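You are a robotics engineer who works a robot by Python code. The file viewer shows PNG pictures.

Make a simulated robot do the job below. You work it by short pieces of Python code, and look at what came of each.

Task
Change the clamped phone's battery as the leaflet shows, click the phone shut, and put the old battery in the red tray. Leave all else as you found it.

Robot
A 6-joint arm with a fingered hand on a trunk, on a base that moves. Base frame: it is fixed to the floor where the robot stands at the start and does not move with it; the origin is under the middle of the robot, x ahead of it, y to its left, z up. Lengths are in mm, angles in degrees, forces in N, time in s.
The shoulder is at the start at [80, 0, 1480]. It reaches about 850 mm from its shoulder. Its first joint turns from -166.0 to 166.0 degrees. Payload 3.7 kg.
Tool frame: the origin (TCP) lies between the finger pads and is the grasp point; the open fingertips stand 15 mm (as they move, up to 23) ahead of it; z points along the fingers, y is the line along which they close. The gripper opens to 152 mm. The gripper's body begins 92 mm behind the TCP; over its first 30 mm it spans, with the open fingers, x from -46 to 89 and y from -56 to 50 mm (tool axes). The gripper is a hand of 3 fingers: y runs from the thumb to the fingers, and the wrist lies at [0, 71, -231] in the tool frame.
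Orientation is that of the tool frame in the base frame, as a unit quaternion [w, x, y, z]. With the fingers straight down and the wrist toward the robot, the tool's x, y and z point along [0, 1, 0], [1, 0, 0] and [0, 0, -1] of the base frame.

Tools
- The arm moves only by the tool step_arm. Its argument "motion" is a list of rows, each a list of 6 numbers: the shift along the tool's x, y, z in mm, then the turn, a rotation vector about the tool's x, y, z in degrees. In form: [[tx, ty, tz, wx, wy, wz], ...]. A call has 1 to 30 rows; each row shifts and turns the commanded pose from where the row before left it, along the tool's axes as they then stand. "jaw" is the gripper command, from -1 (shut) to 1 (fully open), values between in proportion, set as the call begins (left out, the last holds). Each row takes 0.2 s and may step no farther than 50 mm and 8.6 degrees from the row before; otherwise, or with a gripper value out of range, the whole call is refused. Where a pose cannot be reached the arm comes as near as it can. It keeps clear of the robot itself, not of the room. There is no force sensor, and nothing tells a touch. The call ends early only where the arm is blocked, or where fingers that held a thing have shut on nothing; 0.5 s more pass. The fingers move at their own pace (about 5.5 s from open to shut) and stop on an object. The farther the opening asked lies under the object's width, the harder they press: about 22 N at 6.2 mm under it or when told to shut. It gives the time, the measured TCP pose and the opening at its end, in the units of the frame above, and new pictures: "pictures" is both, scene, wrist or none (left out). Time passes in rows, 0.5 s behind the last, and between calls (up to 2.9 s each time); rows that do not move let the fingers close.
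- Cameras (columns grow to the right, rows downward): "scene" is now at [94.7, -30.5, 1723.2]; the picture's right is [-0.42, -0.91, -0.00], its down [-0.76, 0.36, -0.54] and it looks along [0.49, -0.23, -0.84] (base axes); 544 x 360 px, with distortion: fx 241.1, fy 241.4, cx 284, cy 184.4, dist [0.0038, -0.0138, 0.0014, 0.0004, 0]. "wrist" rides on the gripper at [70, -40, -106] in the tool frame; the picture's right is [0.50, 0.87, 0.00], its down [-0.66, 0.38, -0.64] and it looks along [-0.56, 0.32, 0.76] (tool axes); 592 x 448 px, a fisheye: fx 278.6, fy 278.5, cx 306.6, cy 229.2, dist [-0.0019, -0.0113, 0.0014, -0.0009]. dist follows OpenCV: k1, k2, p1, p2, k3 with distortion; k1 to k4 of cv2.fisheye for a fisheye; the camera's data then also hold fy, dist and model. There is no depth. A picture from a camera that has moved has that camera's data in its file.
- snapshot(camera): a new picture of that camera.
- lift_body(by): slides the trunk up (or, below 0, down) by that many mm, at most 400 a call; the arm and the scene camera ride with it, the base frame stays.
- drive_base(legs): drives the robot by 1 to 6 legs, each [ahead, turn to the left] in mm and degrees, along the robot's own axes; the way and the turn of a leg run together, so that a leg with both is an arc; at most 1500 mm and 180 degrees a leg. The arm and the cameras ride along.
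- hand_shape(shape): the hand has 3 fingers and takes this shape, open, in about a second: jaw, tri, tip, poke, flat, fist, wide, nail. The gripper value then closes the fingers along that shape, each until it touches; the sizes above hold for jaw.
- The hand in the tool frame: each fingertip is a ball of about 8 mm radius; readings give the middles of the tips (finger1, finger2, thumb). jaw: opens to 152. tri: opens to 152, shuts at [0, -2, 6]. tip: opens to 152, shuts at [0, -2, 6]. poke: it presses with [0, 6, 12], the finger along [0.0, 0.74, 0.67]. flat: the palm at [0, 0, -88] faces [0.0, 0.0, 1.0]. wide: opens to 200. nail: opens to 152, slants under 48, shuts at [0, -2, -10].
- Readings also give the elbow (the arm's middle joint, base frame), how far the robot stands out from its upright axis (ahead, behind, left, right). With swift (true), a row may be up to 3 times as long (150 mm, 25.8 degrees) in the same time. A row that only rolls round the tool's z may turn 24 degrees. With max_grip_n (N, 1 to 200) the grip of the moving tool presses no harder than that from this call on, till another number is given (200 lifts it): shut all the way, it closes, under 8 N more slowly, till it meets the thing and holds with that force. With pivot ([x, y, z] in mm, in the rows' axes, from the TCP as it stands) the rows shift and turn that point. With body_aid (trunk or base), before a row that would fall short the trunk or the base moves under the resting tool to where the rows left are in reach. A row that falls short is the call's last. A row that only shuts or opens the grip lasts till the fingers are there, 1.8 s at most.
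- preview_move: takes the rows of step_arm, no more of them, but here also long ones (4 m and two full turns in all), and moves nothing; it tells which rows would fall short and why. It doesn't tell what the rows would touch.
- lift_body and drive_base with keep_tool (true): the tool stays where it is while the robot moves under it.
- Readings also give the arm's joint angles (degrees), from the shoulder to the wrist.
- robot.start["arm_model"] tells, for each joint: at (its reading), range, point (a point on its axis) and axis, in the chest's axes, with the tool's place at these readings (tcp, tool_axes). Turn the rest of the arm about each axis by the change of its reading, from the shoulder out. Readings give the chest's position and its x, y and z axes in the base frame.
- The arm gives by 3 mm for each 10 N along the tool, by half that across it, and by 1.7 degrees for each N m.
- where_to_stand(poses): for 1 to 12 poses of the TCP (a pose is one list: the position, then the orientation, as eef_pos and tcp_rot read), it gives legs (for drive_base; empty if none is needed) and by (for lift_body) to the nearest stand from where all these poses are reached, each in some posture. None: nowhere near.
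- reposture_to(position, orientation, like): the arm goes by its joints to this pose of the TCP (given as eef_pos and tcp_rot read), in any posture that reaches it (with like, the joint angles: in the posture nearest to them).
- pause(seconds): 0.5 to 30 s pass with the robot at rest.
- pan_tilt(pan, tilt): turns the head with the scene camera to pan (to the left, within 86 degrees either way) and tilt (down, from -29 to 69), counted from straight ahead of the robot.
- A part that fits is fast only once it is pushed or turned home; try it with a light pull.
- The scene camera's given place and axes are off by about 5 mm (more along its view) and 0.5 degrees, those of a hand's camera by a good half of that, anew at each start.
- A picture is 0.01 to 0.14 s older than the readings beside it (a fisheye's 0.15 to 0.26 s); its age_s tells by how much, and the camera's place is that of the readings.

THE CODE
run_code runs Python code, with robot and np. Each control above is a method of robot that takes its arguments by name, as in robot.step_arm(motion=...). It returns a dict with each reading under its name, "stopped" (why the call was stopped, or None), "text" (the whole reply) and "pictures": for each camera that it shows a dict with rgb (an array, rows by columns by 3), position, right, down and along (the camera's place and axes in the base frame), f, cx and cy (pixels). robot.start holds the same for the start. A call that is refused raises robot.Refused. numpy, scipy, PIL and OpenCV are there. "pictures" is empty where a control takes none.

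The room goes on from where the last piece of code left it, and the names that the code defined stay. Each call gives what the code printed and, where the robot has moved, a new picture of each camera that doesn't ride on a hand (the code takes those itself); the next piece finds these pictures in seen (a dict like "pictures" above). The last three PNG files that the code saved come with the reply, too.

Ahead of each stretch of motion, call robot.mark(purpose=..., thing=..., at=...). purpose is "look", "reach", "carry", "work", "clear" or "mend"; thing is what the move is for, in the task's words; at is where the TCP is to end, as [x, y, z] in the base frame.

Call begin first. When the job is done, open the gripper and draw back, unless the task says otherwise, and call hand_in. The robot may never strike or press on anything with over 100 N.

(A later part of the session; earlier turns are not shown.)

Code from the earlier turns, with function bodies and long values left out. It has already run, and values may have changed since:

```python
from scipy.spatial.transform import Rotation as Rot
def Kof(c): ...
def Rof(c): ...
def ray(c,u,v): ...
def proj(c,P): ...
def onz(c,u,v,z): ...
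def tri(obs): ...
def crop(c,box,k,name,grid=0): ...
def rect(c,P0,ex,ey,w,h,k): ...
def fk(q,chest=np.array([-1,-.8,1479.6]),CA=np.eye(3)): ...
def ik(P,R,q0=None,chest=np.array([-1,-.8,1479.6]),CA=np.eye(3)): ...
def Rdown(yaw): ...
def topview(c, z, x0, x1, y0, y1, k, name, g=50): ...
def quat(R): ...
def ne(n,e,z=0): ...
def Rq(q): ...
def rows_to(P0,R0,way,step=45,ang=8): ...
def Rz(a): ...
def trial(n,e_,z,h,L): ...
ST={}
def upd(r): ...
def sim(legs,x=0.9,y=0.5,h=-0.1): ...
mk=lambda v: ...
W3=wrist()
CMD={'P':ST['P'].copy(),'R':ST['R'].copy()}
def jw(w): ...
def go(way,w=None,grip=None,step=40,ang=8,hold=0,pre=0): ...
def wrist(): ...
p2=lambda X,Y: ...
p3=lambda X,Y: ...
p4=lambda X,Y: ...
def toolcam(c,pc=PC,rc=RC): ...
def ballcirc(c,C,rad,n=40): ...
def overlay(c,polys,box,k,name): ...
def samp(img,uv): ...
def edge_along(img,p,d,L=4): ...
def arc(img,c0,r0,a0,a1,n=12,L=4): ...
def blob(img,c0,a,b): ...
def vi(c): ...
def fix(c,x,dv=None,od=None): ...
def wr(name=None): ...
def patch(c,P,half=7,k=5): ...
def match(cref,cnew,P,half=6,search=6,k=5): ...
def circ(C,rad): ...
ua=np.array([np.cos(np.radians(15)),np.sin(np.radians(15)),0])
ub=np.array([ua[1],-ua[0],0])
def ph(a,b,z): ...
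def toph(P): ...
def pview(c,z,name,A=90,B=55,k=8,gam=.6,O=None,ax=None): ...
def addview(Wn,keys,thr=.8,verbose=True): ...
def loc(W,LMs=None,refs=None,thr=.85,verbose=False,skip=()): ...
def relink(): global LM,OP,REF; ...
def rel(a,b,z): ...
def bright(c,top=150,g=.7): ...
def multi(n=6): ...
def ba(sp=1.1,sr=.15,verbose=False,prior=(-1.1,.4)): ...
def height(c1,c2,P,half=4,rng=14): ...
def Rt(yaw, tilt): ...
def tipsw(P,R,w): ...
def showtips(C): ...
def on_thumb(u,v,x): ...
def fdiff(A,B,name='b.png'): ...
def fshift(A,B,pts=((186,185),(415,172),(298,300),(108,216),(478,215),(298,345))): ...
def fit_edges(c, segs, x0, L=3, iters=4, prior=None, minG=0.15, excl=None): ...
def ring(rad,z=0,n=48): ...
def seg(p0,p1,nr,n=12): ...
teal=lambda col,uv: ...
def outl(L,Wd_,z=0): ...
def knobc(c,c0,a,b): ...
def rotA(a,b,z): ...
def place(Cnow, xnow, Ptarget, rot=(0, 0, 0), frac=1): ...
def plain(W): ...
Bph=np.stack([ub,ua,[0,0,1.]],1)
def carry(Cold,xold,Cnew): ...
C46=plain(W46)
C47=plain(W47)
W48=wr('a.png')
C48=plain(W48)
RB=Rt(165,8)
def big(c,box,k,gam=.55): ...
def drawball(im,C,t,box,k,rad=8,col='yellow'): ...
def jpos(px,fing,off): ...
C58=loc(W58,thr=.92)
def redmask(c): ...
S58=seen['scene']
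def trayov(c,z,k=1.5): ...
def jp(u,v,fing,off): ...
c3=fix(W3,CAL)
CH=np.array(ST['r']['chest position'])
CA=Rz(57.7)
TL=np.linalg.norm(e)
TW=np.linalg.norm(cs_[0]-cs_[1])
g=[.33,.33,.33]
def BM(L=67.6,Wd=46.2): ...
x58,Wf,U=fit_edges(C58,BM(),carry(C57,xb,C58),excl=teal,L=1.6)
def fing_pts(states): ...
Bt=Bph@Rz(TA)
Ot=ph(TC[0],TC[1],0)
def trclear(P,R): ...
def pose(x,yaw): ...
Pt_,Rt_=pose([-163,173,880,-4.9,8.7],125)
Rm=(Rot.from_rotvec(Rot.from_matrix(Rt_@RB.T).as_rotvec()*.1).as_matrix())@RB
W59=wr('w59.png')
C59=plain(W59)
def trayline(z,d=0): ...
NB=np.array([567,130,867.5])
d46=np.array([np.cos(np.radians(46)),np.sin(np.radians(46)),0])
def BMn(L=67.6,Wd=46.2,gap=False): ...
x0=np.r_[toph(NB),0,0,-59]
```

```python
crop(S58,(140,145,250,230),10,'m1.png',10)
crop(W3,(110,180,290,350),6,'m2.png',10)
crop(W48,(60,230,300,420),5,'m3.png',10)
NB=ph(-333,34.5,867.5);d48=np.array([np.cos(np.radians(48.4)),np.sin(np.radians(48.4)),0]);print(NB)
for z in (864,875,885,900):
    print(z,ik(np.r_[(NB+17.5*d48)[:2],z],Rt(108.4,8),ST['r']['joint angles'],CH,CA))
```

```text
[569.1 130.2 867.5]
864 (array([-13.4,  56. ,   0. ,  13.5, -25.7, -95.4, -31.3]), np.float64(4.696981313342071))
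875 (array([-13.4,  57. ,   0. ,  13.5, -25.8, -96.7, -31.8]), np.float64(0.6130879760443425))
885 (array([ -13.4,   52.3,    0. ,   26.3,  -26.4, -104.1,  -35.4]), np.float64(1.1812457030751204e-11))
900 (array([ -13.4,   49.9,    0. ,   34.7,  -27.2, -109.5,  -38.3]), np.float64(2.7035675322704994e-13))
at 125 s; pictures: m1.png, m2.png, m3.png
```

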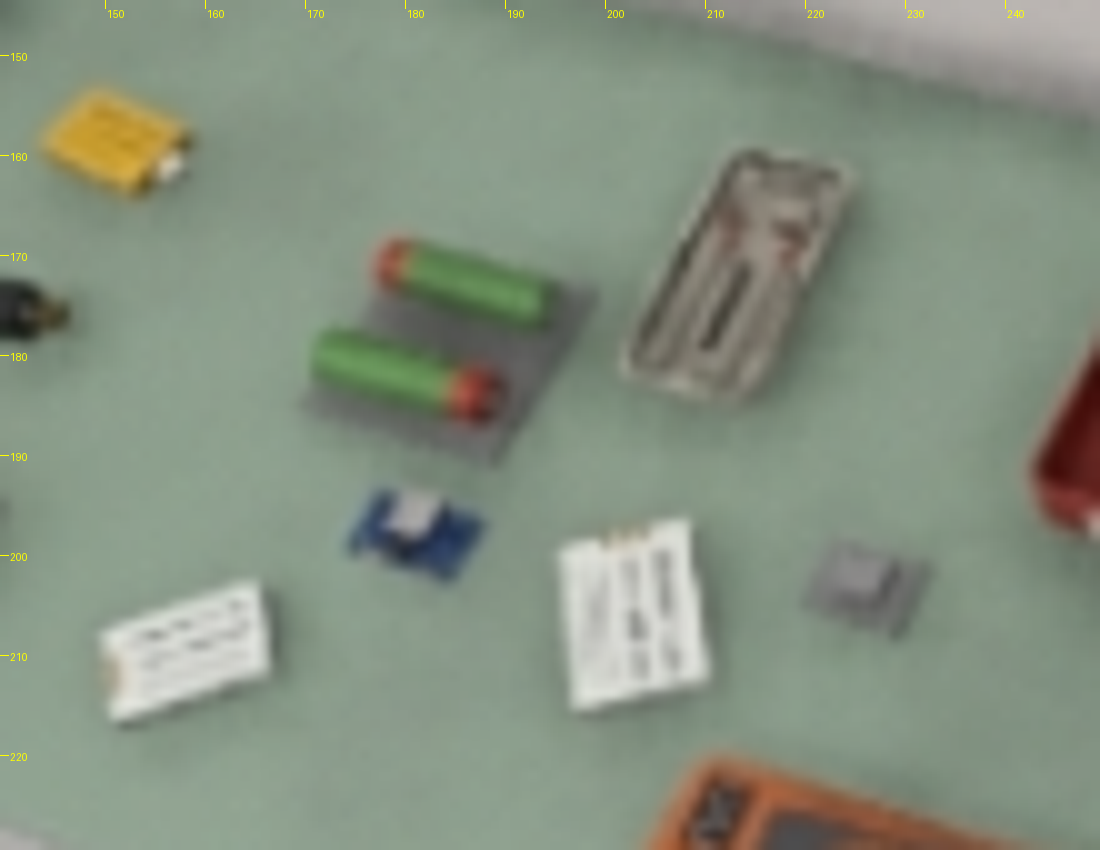

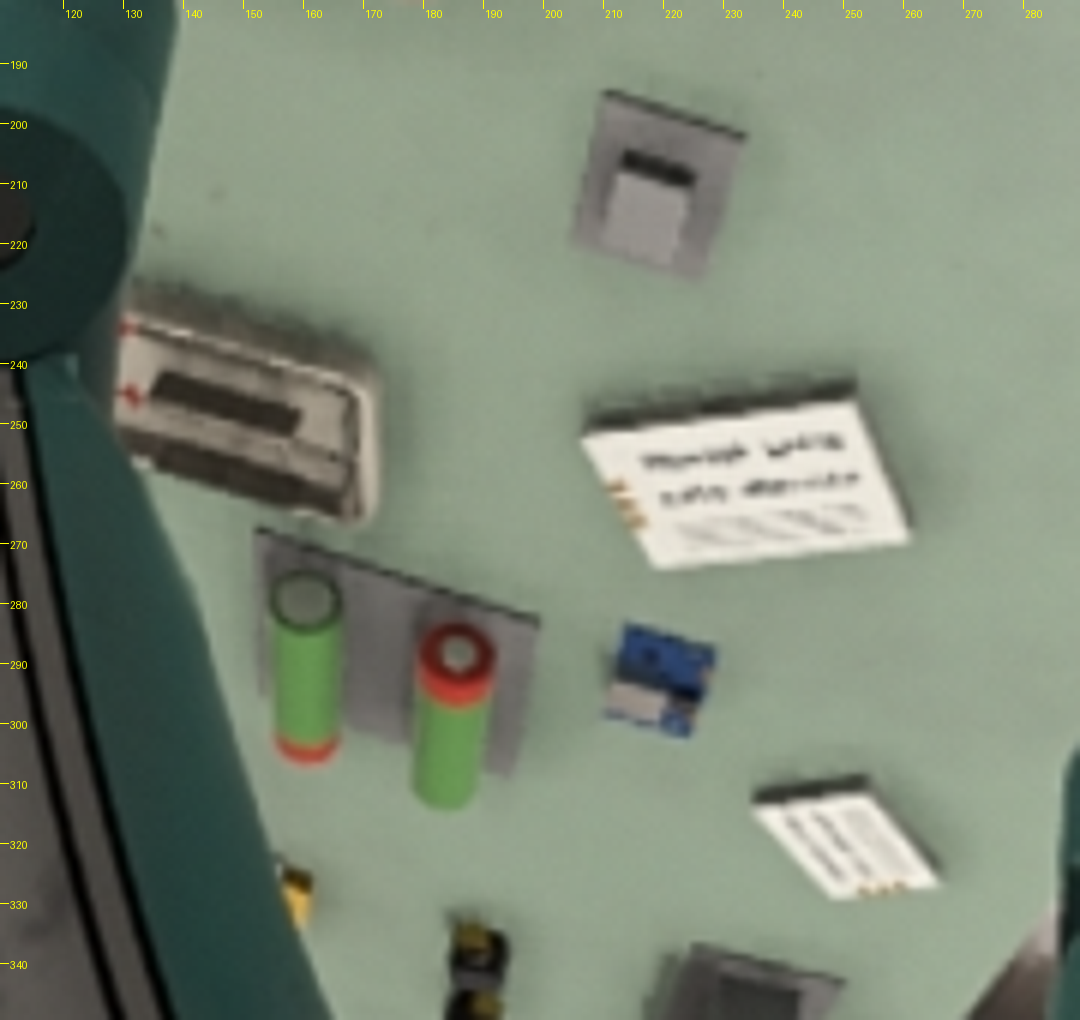

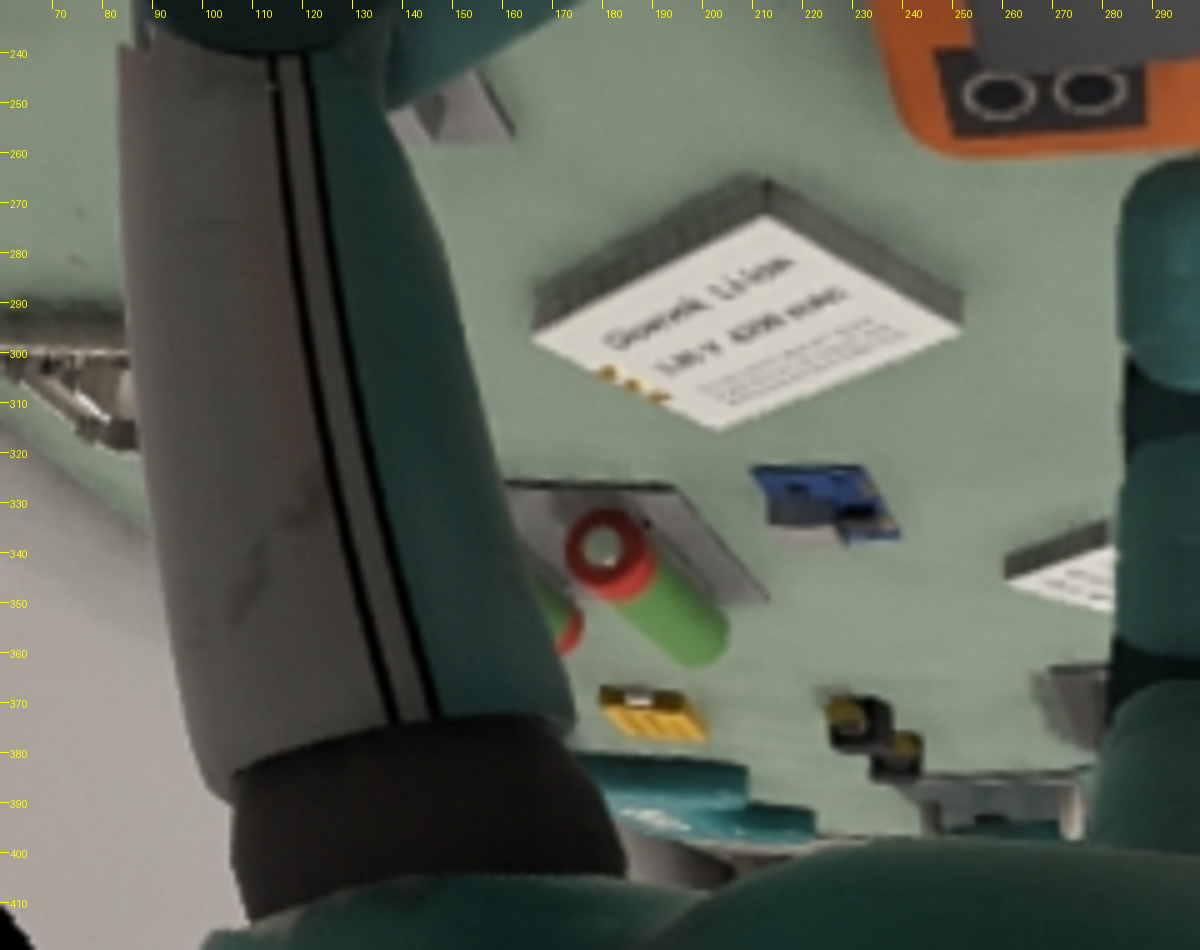

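```python
n48=np.array([d48[1],-d48[0],0])
for nm,(u,v,z) in dict(cell=(189,185,875),plate=(189,190.5,861),case=(202,182,875),case2=(213,185,870),blue=(187.5,197,862),blue2=(184,202,862),grey=(220,204,862),greytop=(223,203,875)).items():
    p=onz(S58,u,v,z)-onz(S58,202.5,206,867.5);print(nm,round(p@d48),round(p@n48))
for tl in (10,11,12,13,14):
    for z in (860,864,885,900):
        print(tl,z,ik(np.r_[(NB+17.5*d48)[:2],z],Rt(108.4,tl),ST['r']['joint angles'],CH,CA))
```

```text
cell 98 -38
plate 83 -44
case 98 9
case2 77 47
blue 56 -51
blue2 38 -64
grey -6 60
greytop -12 73
10 860 (array([-13.8,  55.4,   0. ,  13.5, -26.2, -93.8, -29.7]), np.float64(0.9599464854988874))
10 864 (array([-13.8,  53.3,   0. ,  19.1, -26.3, -97.1, -31.3]), np.float64(3.9299673760442125e-11))
10 885 (array([ -13.8,   48.2,    0. ,   34.9,  -27.4, -106.7,  -36.3]), np.float64(4.31788407455975e-13))
10 900 (array([ -13.8,   46.9,    0. ,   40.9,  -28.1, -110.9,  -38.6]), np.float64(1.7182664400865912e-11))
11 860 (array([-13.9,  51.1,   0. ,  22.9, -26.7, -97.9, -31.4]), np.float64(2.324668032367905e-13))
11 864 (array([ -13.9,   49.8,    0. ,   26.7,  -26.8, -100.1,  -32.5]), np.float64(2.2962189861521656e-12))
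11 885 (array([ -13.9,   46.7,    0. ,   38.1,  -27.8, -107.4,  -36.4]), np.float64(1.559581388022634e-10))
11 900 (array([ -13.9,   45.6,    0. ,   43.5,  -28.5, -111.3,  -38.6]), np.float64(2.624266256484312e-12))
12 860 (array([-14.1,  48.5,   0. ,  28.6, -27.1, -99.9, -32.1]), np.float64(1.0138433693068872e-12))
12 864 (array([ -14.1,   47.7,    0. ,   31.2,  -27.3, -101.5,  -33. ]), np.float64(3.4350130661939526e-13))
12 885 (array([ -14.1,   45.3,    0. ,   40.9,  -28.2, -107.9,  -36.5]), np.float64(1.2865981052686897e-11))
12 900 (array([ -14.1,   44.5,    0. ,   45.8,  -28.9, -111.6,  -38.6]), np.float64(1.0512603325223366e-12))
13 860 (array([ -14.3,   46.5,    0. ,   32.6,  -27.5, -101. ,  -32.4]), np.float64(1.3285034338137523e-13))
13 864 (array([ -14.3,   45.9,    0. ,   34.8,  -27.7, -102.4,  -33.2]), np.float64(2.3924179526526096e-13))
13 885 (array([ -14.3,   44. ,    0. ,   43.3,  -28.5, -108.3,  -36.4]), np.float64(4.385170869002922e-12))
13 900 (array([ -14.3,   43.3,    0. ,   48. ,  -29.2, -111.8,  -38.5]), np.float64(3.2925939877655116e-13))
14 860 (array([ -14.5,   44.9,    0. ,   35.9,  -27.9, -101.8,  -32.6]), np.float64(1.1105244720004803e-09))
14 864 (array([ -14.5,   44.4,    0. ,   37.8,  -28.1, -103. ,  -33.2]), np.float64(2.4620041719001085e-10))
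14 885 (array([ -14.5,   42.9,    0. ,   45.6,  -28.9, -108.6,  -36.3]), np.float64(9.88590004477487e-13))
14 900 (array([ -14.5,   42.3,    0. ,   50. ,  -29.6, -111.9,  -38.3]), np.float64(5.400397823022812e-13))
at 125 s; pictures: none, as the robot has not moved
```

```python
RN=Rt(108.4,12);PN=np.r_[(NB+18.4*d48)[:2],864.]-np.array([0,1.5,0])
way=[(CMD['P']+[0,0,32],CMD['R'],16),(np.array([700,40,925.]),Rt(120,14),32),(np.r_[PN[:2]+[14,-12],902],RN,36),(np.r_[PN[:2],884],RN,13)]
way=[(p,R,s) for p,R,s in way]
print(robot.preview_move(motion=rows_to(CMD['P'],CMD['R'],way,40,8))['text'])
for p,R,s in way: print(ik(p,R,ST['r']['joint angles'],CH,CA))
```

```text
every row is in reach
fingertips at the last pose, as now bent (base frame): [[545.0, 152.0, 886.0], [605.0, 170.0, 898.0], [594.0, 108.0, 885.0]]
(array([  15.4,   34.5,    0. ,   68.8,  -27.1, -101.1,  -86. ]), np.float64(1.2483708296412117e-13))
(array([   3.7,   31.2,    0. ,   76.3,  -36.6, -108.2,  -73.2]), np.float64(1.2397067140804762e-13))
(array([ -12.1,   42.3,    0. ,   50.6,  -30. , -112.9,  -41.8]), np.float64(2.6351874242451335e-13))
(array([ -14. ,   45.1,    0. ,   40.9,  -28.2, -107.8,  -36.5]), np.float64(2.0126795795502113e-11))
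at 125 s; pictures: scene
```

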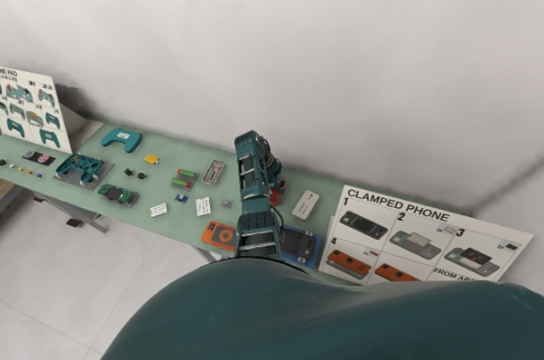

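```python
robot.mark(purpose='reach',thing='the new battery',at=[float(v) for v in PN])
go(way,hold=2)
W62=wr('w62.png');C62=plain(W62);showtips(C62)
x62,Wf,U=fit_edges(C62,BM(),np.r_[toph(NB),0,0,-56.6],excl=teal,L=4,iters=6)
for t in ST['r']['fingertips']:
    p=C62['P']+C62['R']@np.array(t)-ph(*x62[:3]);print(round(p@d48,1),round(p@n48,1),round(p[2],1))
```

```text
t 127.4 P [581.9 144.  886.1] yaw 108.5 tilt [7.9 9. ] w 58.3 q [-13.9, 45.3, 0.0, 41.0, -27.9, -108.1, -36.3] chest [319.2, -393.1, 1385.6] stop None
   err [0.6 1.5 2.1] [ 0.1  0.1 -0.4] tips [[33.0, 19.0, -3.1], [-32.1, 18.9, -3.2], [-0.3, -38.2, -1.9]]
    ["joints allow a turn about the tool's z of: [210.0, -130.0]"]
   cam-derived TCP [581.7 144.3 885. ] yaw 108.74 tilt [7.7 9. ]
   tips(ph) [array([-360.3,   16.2,  884.2]), array([-363.1,   80.2,  895.8]), array([-305.2,   52.8,  882.8])]
   fit [-332.89   33.96  866.77    0.01    0.01  -57.18] n 84 med px 0.08595627906548176
0.2 -32.7 17.4
55.2 0.2 29.0
0.5 33.5 16.0
at 127 s; pictures: scene, w62.png
```

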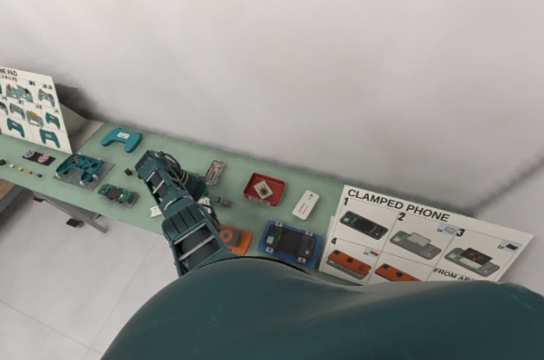

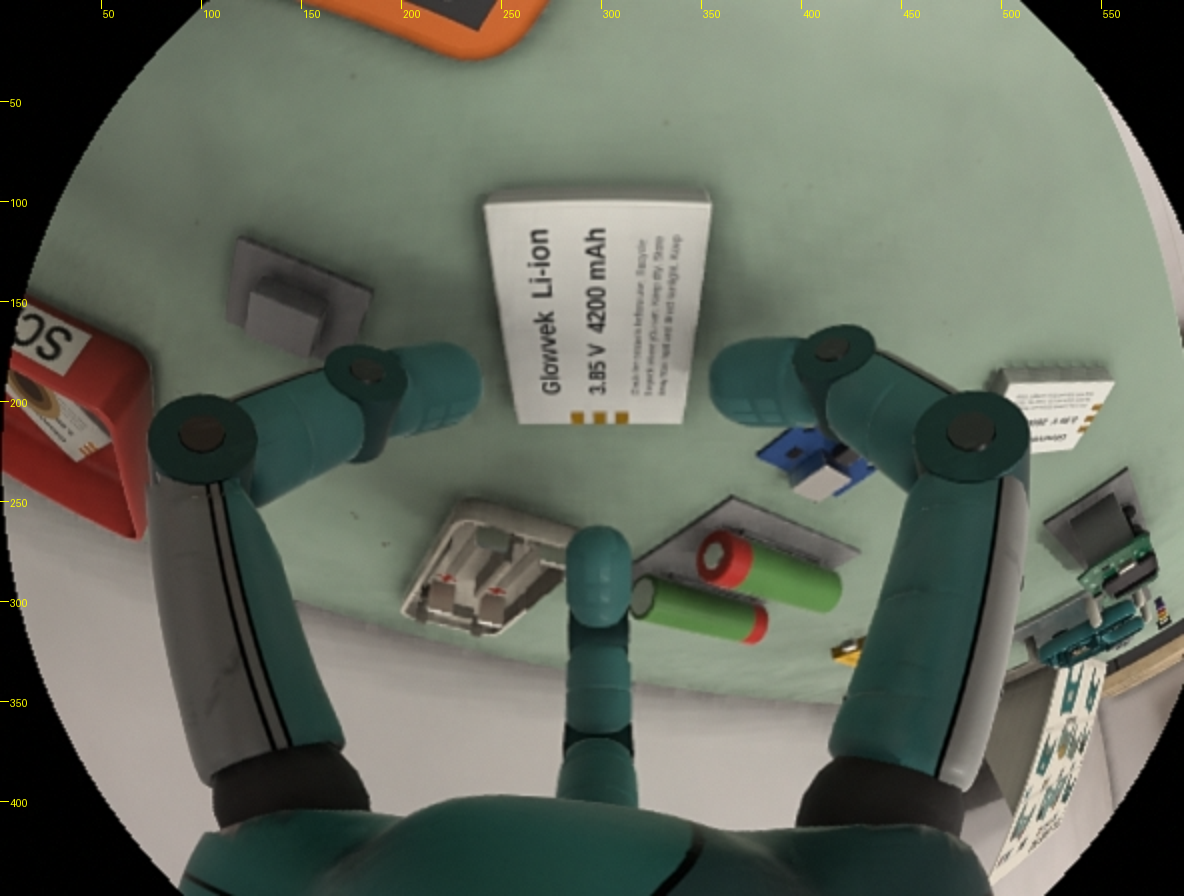

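```python
S62=seen['scene'];crop(S62,(245,205,335,275),10,'m1.png',10)
RN=Rt(107.9,12)
go([(np.r_[CMD['P'][:2]-.4*n48[:2],866.3],RN,6)],hold=1)
W63=wr();C63=plain(W63)
x63,Wf,U=fit_edges(C63,BM(),x62,excl=teal,L=3,iters=6)
def reltips(C,x):
    Rb=Bph@Rot.from_rotvec(np.radians(x[3:6])).as_matrix()
    print('   tips in part frame',[ (C['P']+C['R']@np.array(t)-ph(*x[:3]))@Rb for t in ST['r']['fingertips']])
reltips(C63,x63);print(C63['P'])
big(C63,(150,90,450,320),4,.9).save('m2.png')
```

```text
t 128.4 P [581.  144.  871.2] yaw 108.5 tilt [8.1 8.9] w 58.2 q [-14.0, 47.5, 0.0, 32.9, -27.3, -103.0, -33.4] chest [320.5, -393.3, 1386.0] stop None
   err [0.  1.2 4.9] [ 0.  -0.1  0. ] tips [[33.0, 19.0, -3.1], [-32.1, 18.9, -3.2], [-0.1, -36.6, -2.9]]
    ["joints allow a turn about the tool's z of: [20.0, -130.0]"]
   cam-derived TCP [582.9 144.2 871.2] yaw 108.73 tilt [7.9 8.9]
   fit [-331.07   34.93  868.5    -0.02    0.17  -56.65] n 84 med px 0.09449935715783125
   tips in part frame [array([ -1.2, -33.8,   1.7]), array([-56.2,  -1. ,  13.5]), array([-1.9, 30.9,  1.8])]
[582.9 144.2 871.2]
at 128 s; pictures: scene, m1.png, m2.png
```

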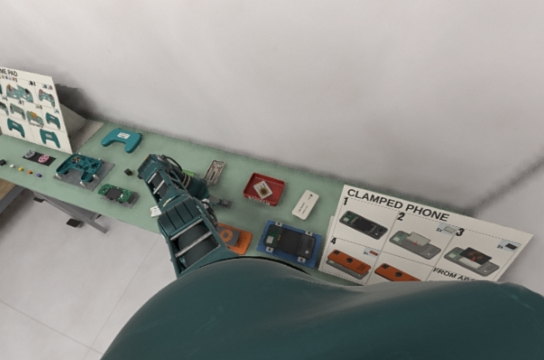

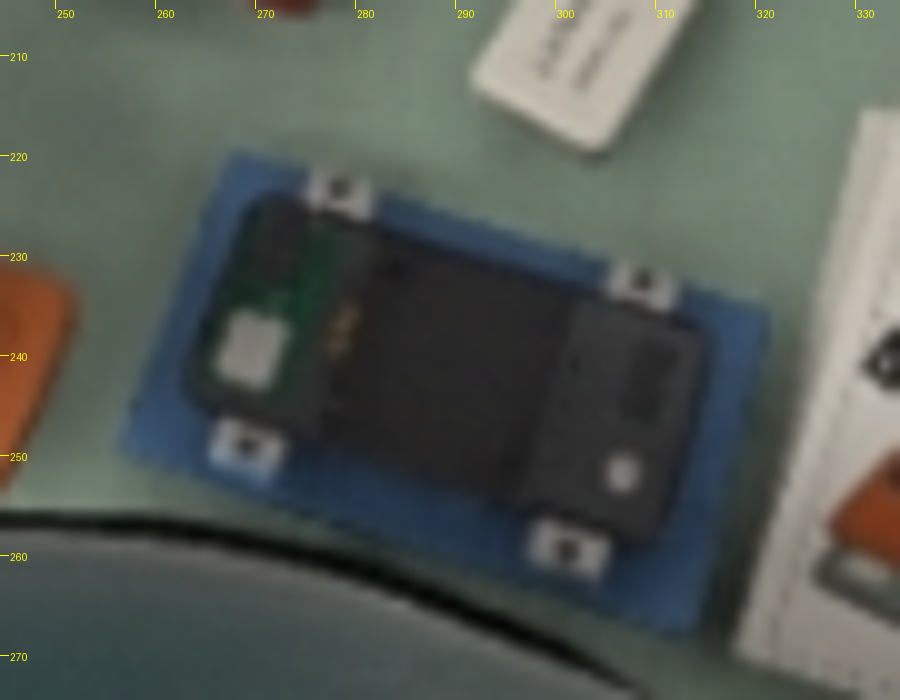

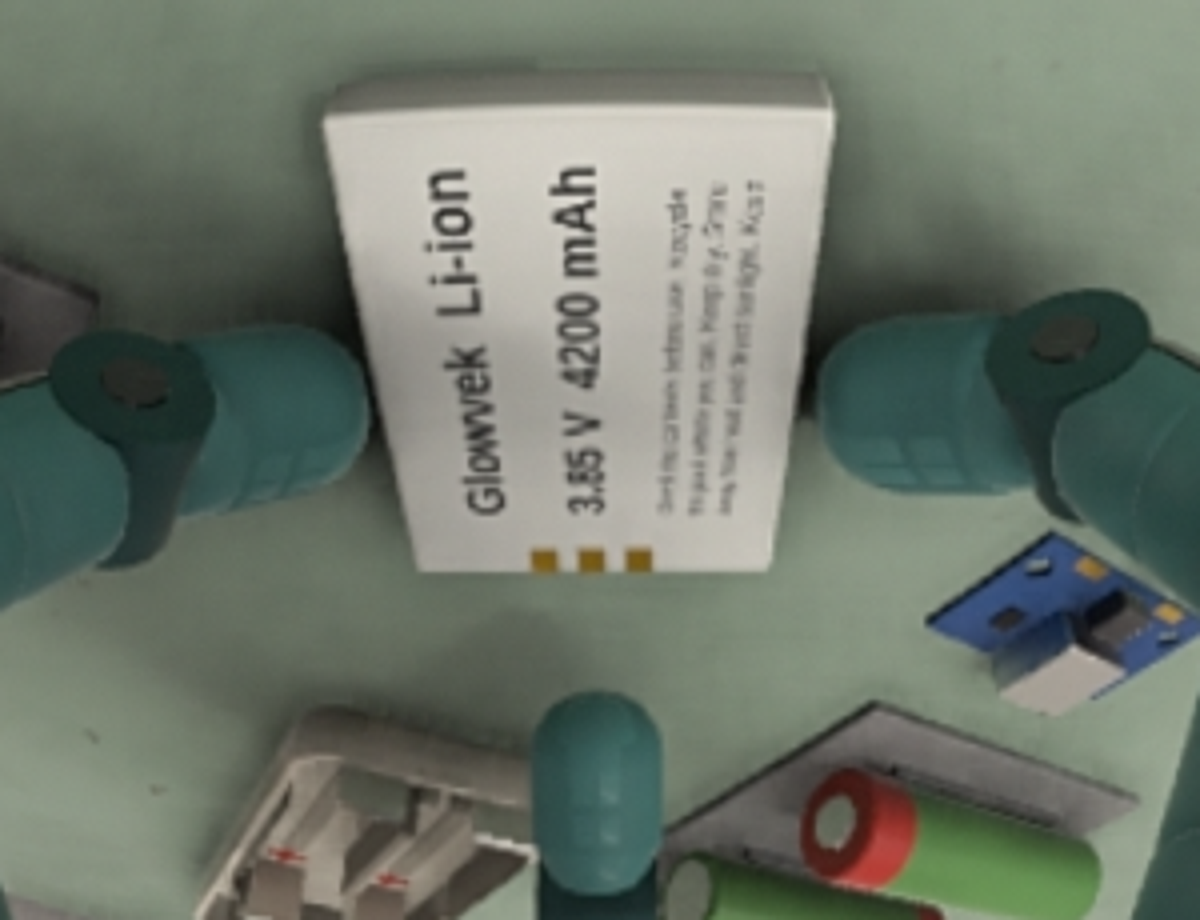

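```python
go([(CMD['P']+.7*n48-1.2*d48+[0,0,-2.5],RN,6)],w=45,grip=12,hold=4)
W64=wr();C64=plain(W64);x64,Wf,U=fit_edges(C64,BM(),x63,excl=teal,L=3,iters=6);reltips(C64,x64)
robot.mark(purpose='carry',thing='the new battery',at=[float(v) for v in ph(-19,0,884)])
go([(CMD['P']+[0,0,18],RN,4.5)],hold=1)
W65=wr('w65.png');C65=plain(W65);x65,Wf,U=fit_edges(C65,BM(),carry(C64,x64,C65),excl=teal,L=3,iters=6);reltips(C65,x65)
```

```text
t 129.8 P [580.4 143.4 864.9] yaw 108.6 tilt [7.9 9. ] w 45.7 q [-14.0, 47.2, 0.0, 32.7, -27.1, -102.4, -33.2] chest [318.3, -392.1, 1386.3] stop None
   err [-0.3  2.   1.1] [0.1 0.  0.2] tips [[29.1, 17.3, -8.3], [-19.2, 11.1, -13.3], [-0.6, -34.4, -8.1]]
    ["joints allow a turn about the tool's z of: [20.0, -130.0]"]
   cam-derived TCP [580.4 143.6 865.2] yaw 108.83 tilt [7.6 9. ]
   fit [-332.01   33.6   868.47    0.07    0.01  -56.27] n 84 med px 0.1339592905076521
   tips in part frame [array([ -1.1, -30.2,   1.7]), array([-37.8,  -0.4,  14.3]), array([-0.6, 29.4,  1.1])]
t 131.1 P [581.3 142.6 884.3] yaw 108.1 tilt [7.8 9. ] w 46.8 q [-13.9, 45.3, 0.0, 40.5, -27.7, -107.9, -35.7] chest [318.3, -392.3, 1386.3] stop None
   err [0.6 1.2 2.5] [ 0.3  0.2 -0.3] tips [[29.0, 17.2, -8.7], [-21.0, 11.6, -13.4], [-0.6, -34.4, -8.1]]
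    ["joints allow a turn about the tool's z of: [210.0, -130.0]"]
   cam-derived TCP [582.6 143.5 884. ] yaw 108.17 tilt [7.8 9.1]
   fit [-331.35   35.05  887.8     2.4     2.14  -57.16] n 84 med px 0.1274344908913562
   tips in part frame [array([ -1.6, -30. ,   1.9]), array([-40.7,   0.3,  12.3]), array([-1.3, 29.5, -0.2])]
at 131 s; pictures: scene, w65.png
```

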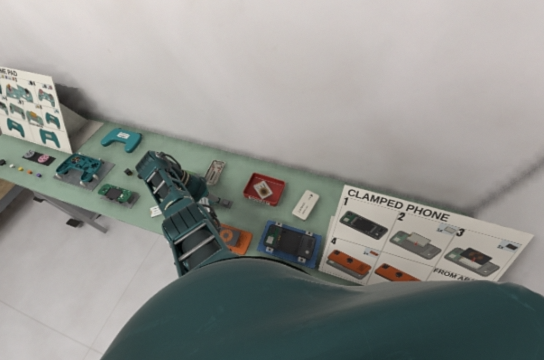

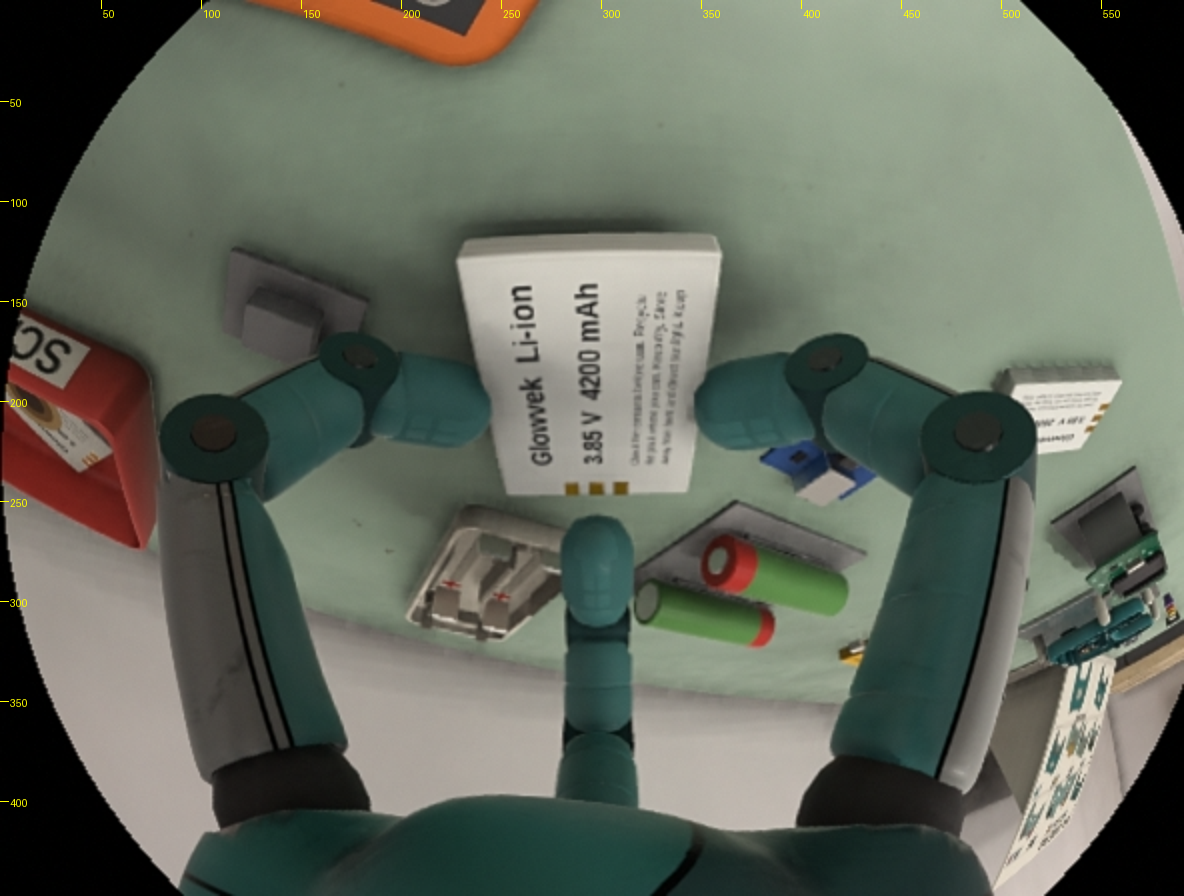

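```python
Pp,Rp=place(C65,x65,ph(-0.6,0.1,886.15+15))
print(toph(Pp),np.degrees([Rp[:,2]@ub,Rp[:,2]@ua]),np.degrees(np.arctan2(Rp[1,1],Rp[0,1])),'cam a',toph(Pp+Rp@np.array([70,-40,-106])))
def slerp(R0,R1,f): return Rot.from_rotvec(Rot.from_matrix(R1@R0.T).as_rotvec()*f).as_matrix()@R0
way=[(ph(-328,45,903),slerp(RN,Rp,.08),14),(ph(-270,35,922),slerp(RN,Rp,.3),24),(ph(-45,2,922),Rp,29),(Pp+[0,0,8],Rp,16),(Pp,Rp,8)]
pv=robot.preview_move(motion=rows_to(CMD['P'],CMD['R'],way,40,8))['text'];print(pv)
if pv.startswith('every row'):
    go(way,hold=2)
    W66=wr('w66.png');C66=loc(W66,thr=.92);x66,Wf,U=fit_edges(C66,BM(),carry(C65,x65,C66),excl=teal,L=2,iters=6);reltips(C66,x66)
```

```text
[-18.2  -3.  894.2] [-9.1 -1. ] 165.31073708691275 cam a [ 78.1  -1.6 986.1]
would fall short: row 3, 4, 5, 6, 7 (row 3: joint 5 at its end (1 is at the shoulder); short by 11.0 mm and 2.0 degrees; another posture of the arm reaches the last pose; with body_aid the robot looks for a place from which the rows are in reach)
fingertips at the last pose, as now bent (base frame): [[591.0, -206.0, 903.0], [609.0, -160.0, 913.0], [647.0, -191.0, 900.0]]
at 131 s; pictures: scene
```

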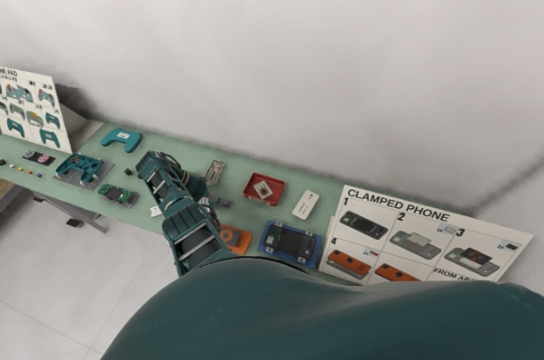

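```python
def pathq(way):
    P,R=CMD['P'].copy(),CMD['R'].copy();q=ST['r']['joint angles'];out=[]
    for r in rows_to(P,R,way,40,8):
        P=P+R@np.array(r[:3]);R=R@Rot.from_rotvec(np.radians(r[3:])).as_matrix();q,e=ik(P,R,q,CH,CA);out.append((round(q[3]),round(q[5]),round(e,1)))
    return out
way=[(ph(-328,50,898),slerp(RN,Rp,.13),22),(ph(-285,58,910),slerp(RN,Rp,.4),24),(ph(-180,45,914),slerp(RN,Rp,.85),28),(ph(-45,2,914),Rp,29),(Pp+[0,0,8],Rp,16),(Pp,Rp,8)]
print(pathq(way))
pv=robot.preview_move(motion=rows_to(CMD['P'],CMD['R'],way,40,8))['text'];print(pv)
```

```text
[(55, -112, np.float64(0.0)), (66, -112, np.float64(0.0)), (75, -110, np.float64(0.0)), (83, -108, np.float64(0.0)), (91, -106, np.float64(0.0)), (98, -104, np.float64(0.0)), (104, -101, np.float64(0.0)), (109, -100, np.float64(0.0)), (114, -99, np.float64(0.0)), (119, -97, np.float64(0.0)), (123, -96, np.float64(0.0)), (126, -94, np.float64(0.0)), (126, -91, np.float64(0.0)), (126, -89, np.float64(0.0)), (125, -87, np.float64(0.0))]
every row is in reach
fingertips at the last pose, as now bent (base frame): [[590.0, -206.0, 902.0], [609.0, -160.0, 912.0], [647.0, -191.0, 900.0]]
at 131 s; pictures: scene
```

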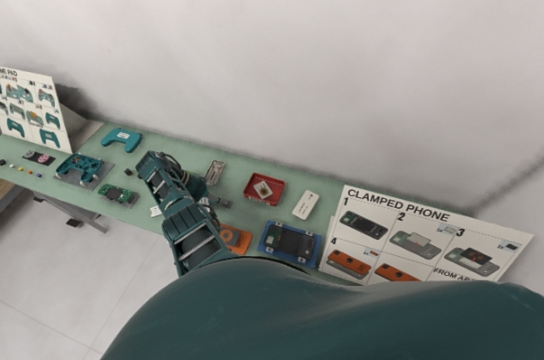

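```python
go(way,hold=2)
W66=wr('w66.png');C66=loc(W66,thr=.92);x66,Wf,U=fit_edges(C66,BM(),carry(C65,x65,C66),excl=teal,L=2,iters=6);reltips(C66,x66)
```

```text
t 134.7 P [ 613.5 -181.8  895.7] yaw 165.1 tilt [-3.6  8.7] w 46.8 q [25.0, -8.4, 0.0, 125.1, -20.5, -88.0, -133.8] chest [318.6, -392.1, 1386.3] stop None
   err [-0.8  1.7  1.5] [ 0.2  0.3 -0.2] tips [[29.0, 17.2, -8.7], [-21.0, 11.6, -13.4], [-0.6, -34.4, -8.1]]
    ["joints allow a turn about the tool's z of: [40.0, -30.0]"]
   cam-derived TCP [ 614.3 -181.5  894.3] yaw 165.30 tilt [-3.6  8.6]
   loc n 5 dv [-0.52 -0.54 -0.49 -0.03  0.13 -0.18] res 0.48 TCP(ph) [-19.85  -3.04 893.87] yaw 165.11 tilt(a,b) [-9.21 -1.4 ] true-cmd [-1.63 -0.09 -0.32]
   fit [ -0.77  -2.38 898.83   0.26  -0.1    0.06] n 84 med px 0.12596843123703919
   tips in part frame [array([ -1.5, -29.9,   1.8]), array([-40.6,   0.4,  12.2]), array([-1.2, 29.5, -0.5])]
at 135 s; pictures: scene, w66.png
```

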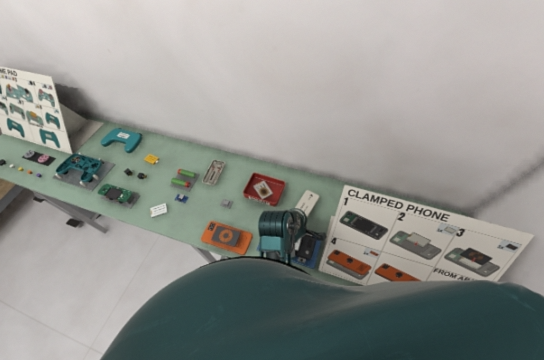

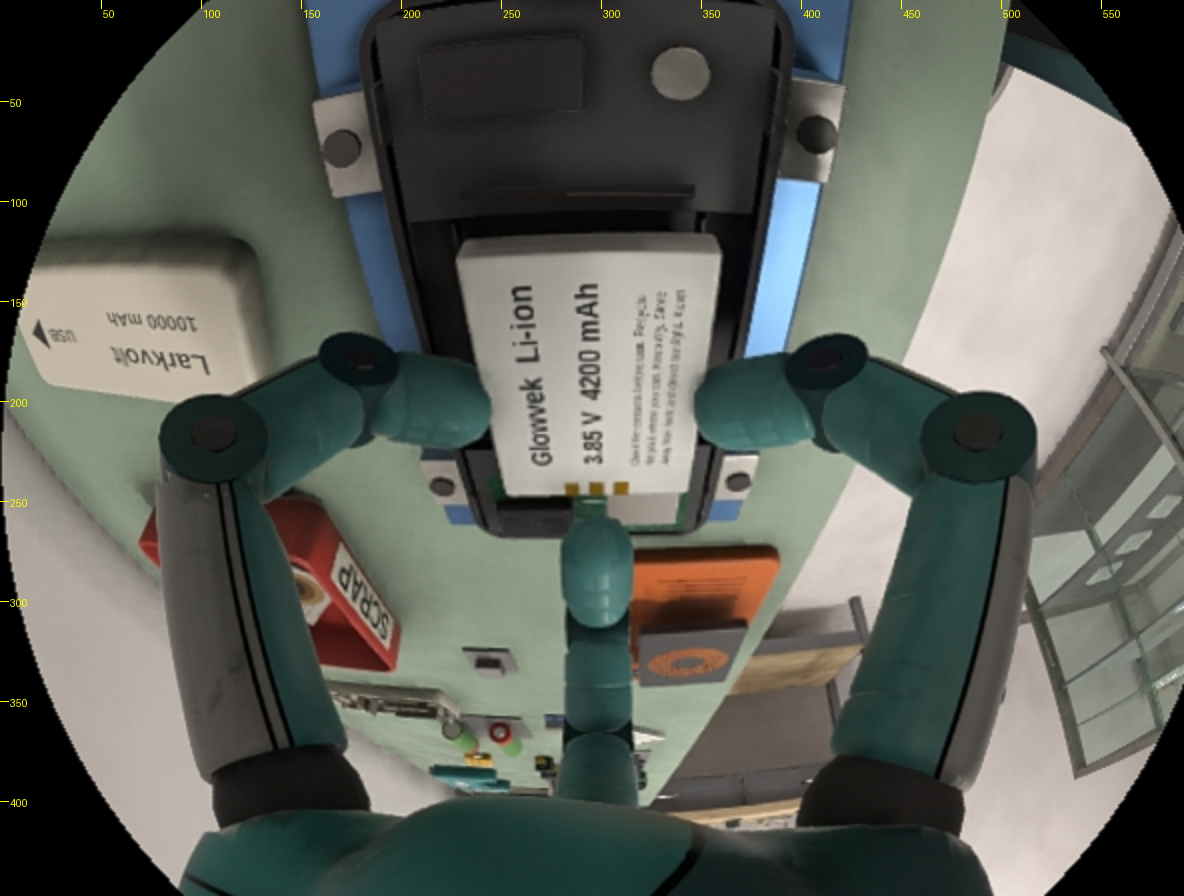

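```python
Pp,Rp=place(C66,x66,ph(-0.6,0.05,892),frac=0)
go([(Pp,Rp,4)],hold=1)
W67=wr();C67=loc(W67,thr=.92);x67,Wf,U=fit_edges(C67,BM(),carry(C66,x66,C67),excl=teal,L=2,iters=6);reltips(C67,x67)
big(C67,(170,70,430,290),5,.5).save('m1.png')
```

```text
t 135.7 P [ 616.5 -179.9  889.2] yaw 165.0 tilt [-3.6  8.7] w 46.7 q [25.2, -8.3, 0.0, 123.6, -20.4, -86.6, -133.6] chest [318.4, -392.2, 1386.3] stop None
   err [-0.2  3.2  1.8] [ 0.2  0.3 -0.4] tips [[28.3, 17.0, -7.6], [-21.0, 11.6, -13.4], [0.2, -34.0, -9.5]]
    ["joints allow a turn about the tool's z of: [40.0, -30.0]"]
   cam-derived TCP [ 616.6 -180.8  889. ] yaw 165.13 tilt [-3.7  8.6]
   loc n 6 dv [ 0.17 -0.66 -1.31 -0.11  0.13 -0.11] res 0.83 TCP(ph) [-19.46  -0.18 887.6 ] yaw 165.00 tilt(a,b) [-9.19 -1.45] true-cmd [-1.41  0.35  0.24]
   fit [ -0.38  -0.18 892.74   1.19  -0.01   0.4 ] n 84 med px 0.12195786649527962
   tips in part frame [array([ -2.4, -28.8,   1.1]), array([-40.6,   1.5,  11.9]), array([-0.3, 29.4,  0.1])]
at 136 s; pictures: scene, m1.png
```

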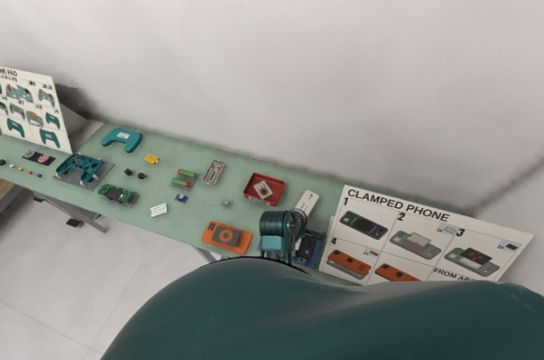

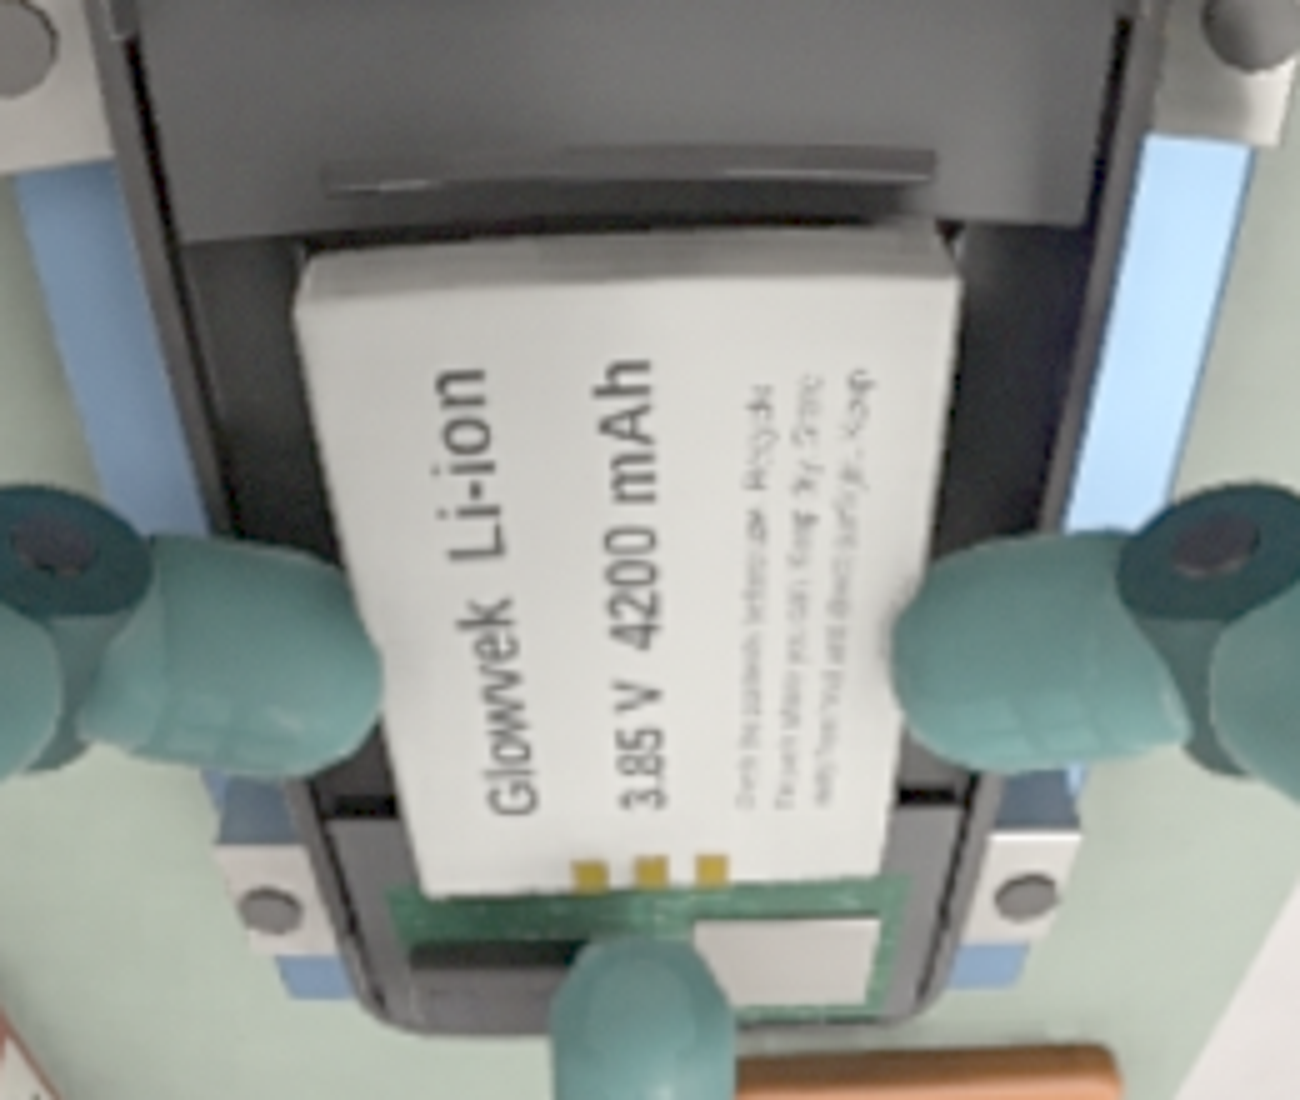

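```python
Pp,Rp=place(C67,x67,ph(-0.55,0.05,886.5),rot=(0,0,-.4),frac=0)
go([(Pp,Rp,3)],hold=1)
W68=wr();C68=loc(W68,thr=.92);x68,Wf,U=fit_edges(C68,BM(),carry(C67,x67,C68),excl=teal,L=2,iters=6);reltips(C68,x68)
big(C68,(170,70,430,290),5,.5).save('m1.png')
```

```text
t 137.0 P [ 616.6 -180.3  883.5] yaw 165.0 tilt [-3.3  8.7] w 46.1 q [25.1, -8.5, 0.0, 122.6, -20.7, -85.4, -132.9] chest [318.1, -393.1, 1386.7] stop None
   err [-0.4  2.5  2.4] [0.2 0.  0. ] tips [[29.7, 16.3, -8.1], [-21.7, 11.8, -11.7], [0.2, -34.0, -9.5]]
    ["joints allow a turn about the tool's z of: [40.0, -30.0]"]
   cam-derived TCP [ 617.4 -181.1  883.4] yaw 165.10 tilt [-3.3  8.6]
   loc n 6 dv [-0.1  -0.06 -0.64 -0.11  0.13 -0.14] res 0.72 TCP(ph) [-19.64   0.55 882.64] yaw 164.95 tilt(a,b) [-9.13 -1.12] true-cmd [-1.42  0.71  1.53]
   fit [ -0.88   0.34 888.77   0.35  -3.65   0.81] n 84 med px 0.1231235067336352
   tips in part frame [array([ -0.7, -28.7,  -0.1]), array([-40.6,   1.9,  11.9]), array([ 0.3, 29.6, -0.3])]
at 137 s; pictures: scene, m1.png
```

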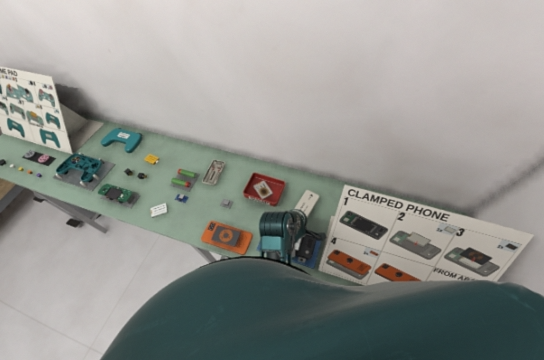

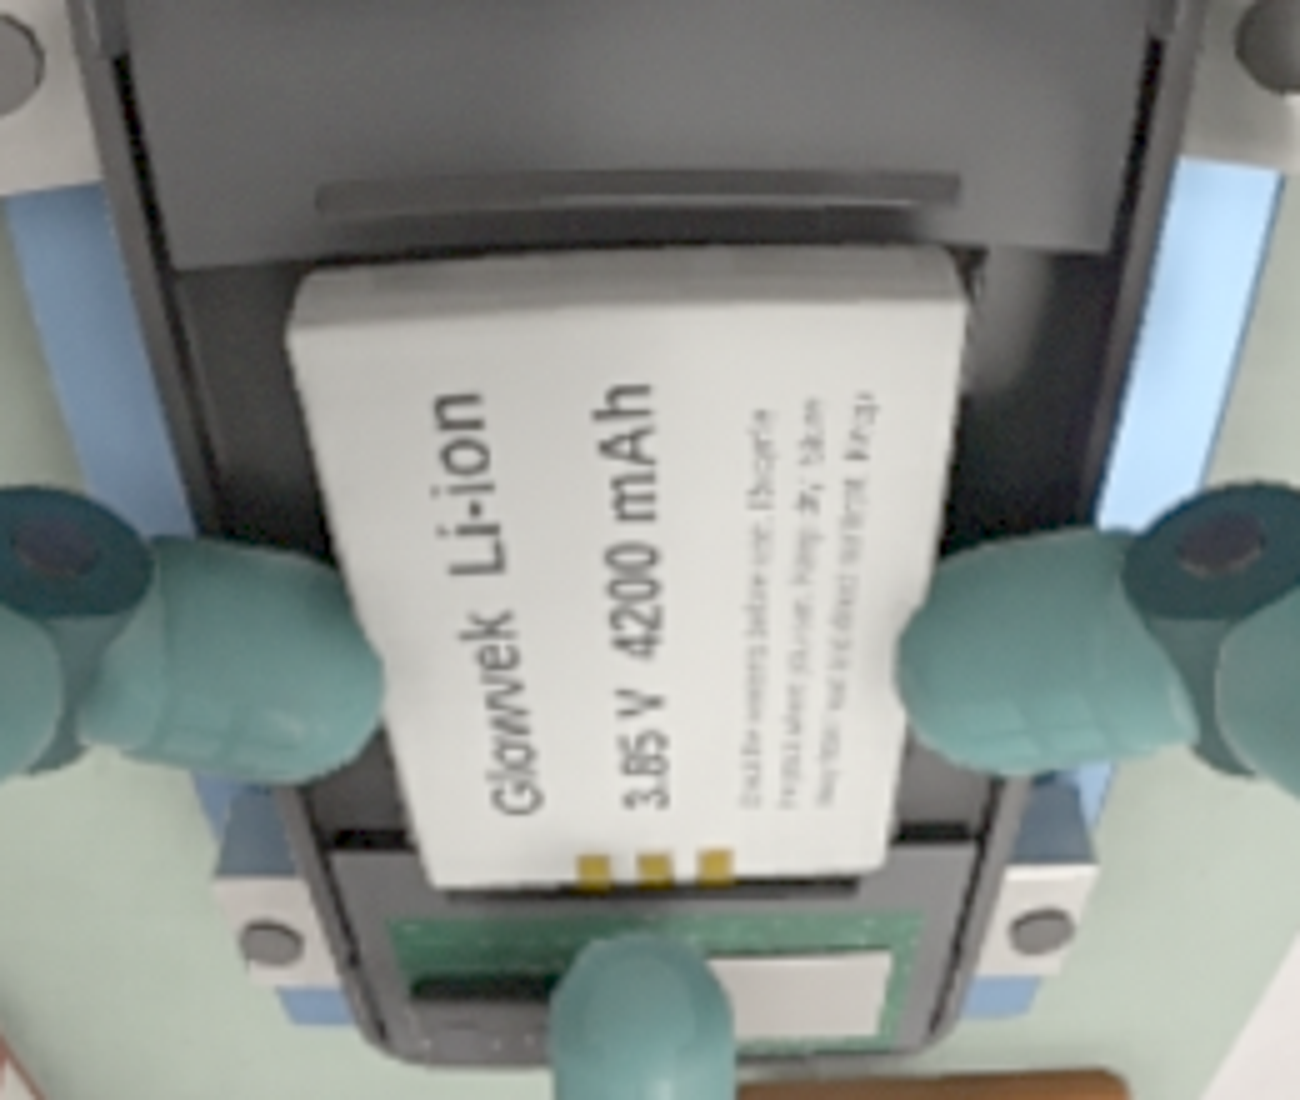

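```python
Q=rotA(0,0,-1.0);c0=ph(*x68[:3])
go([(c0+Q@(CMD['P']-c0)-0.4*ua+[0,0,1.2],Q@CMD['R'],3)],hold=1)
W69=wr();C69=loc(W69,thr=.92);x69,Wf,U=fit_edges(C69,BM(),carry(C68,x68,C69),excl=teal,L=2,iters=6);reltips(C69,x69)
big(C69,(170,70,430,290),5,.5).save('m1.png')
```

```text
t 137.9 P [ 616.5 -180.3  883.6] yaw 163.7 tilt [-3.3  8.8] w 46.2 q [25.1, -8.4, 0.0, 122.6, -21.0, -86.0, -131.8] chest [318.6, -393.0, 1386.6] stop None
   err [-0.4  2.5  1.3] [ 0.2  0.2 -0.2] tips [[29.7, 16.3, -8.1], [-21.7, 11.8, -11.7], [0.1, -33.4, -8.9]]
    ["joints allow a turn about the tool's z of: [40.0, -30.0]"]
   cam-derived TCP [ 617.2 -180.5  883.7] yaw 163.81 tilt [-3.4  8.9]
   loc n 7 dv [-0.   -0.7  -0.91 -0.    0.16 -0.17] res 2.73 TCP(ph) [-19.76   0.46 882.88] yaw 163.64 tilt(a,b) [-9.5  -1.12] true-cmd [-1.53  0.73  0.56]
   fit [ -0.79  -0.33 888.11   1.5   -0.22  -0.82] n 84 med px 0.13215812440318606
   tips in part frame [array([ -0.7, -28.6,   1.3]), array([-41.3,   2.1,  10.5]), array([-0.5, 29.3, -0.7])]
at 138 s; pictures: scene, m1.png
```

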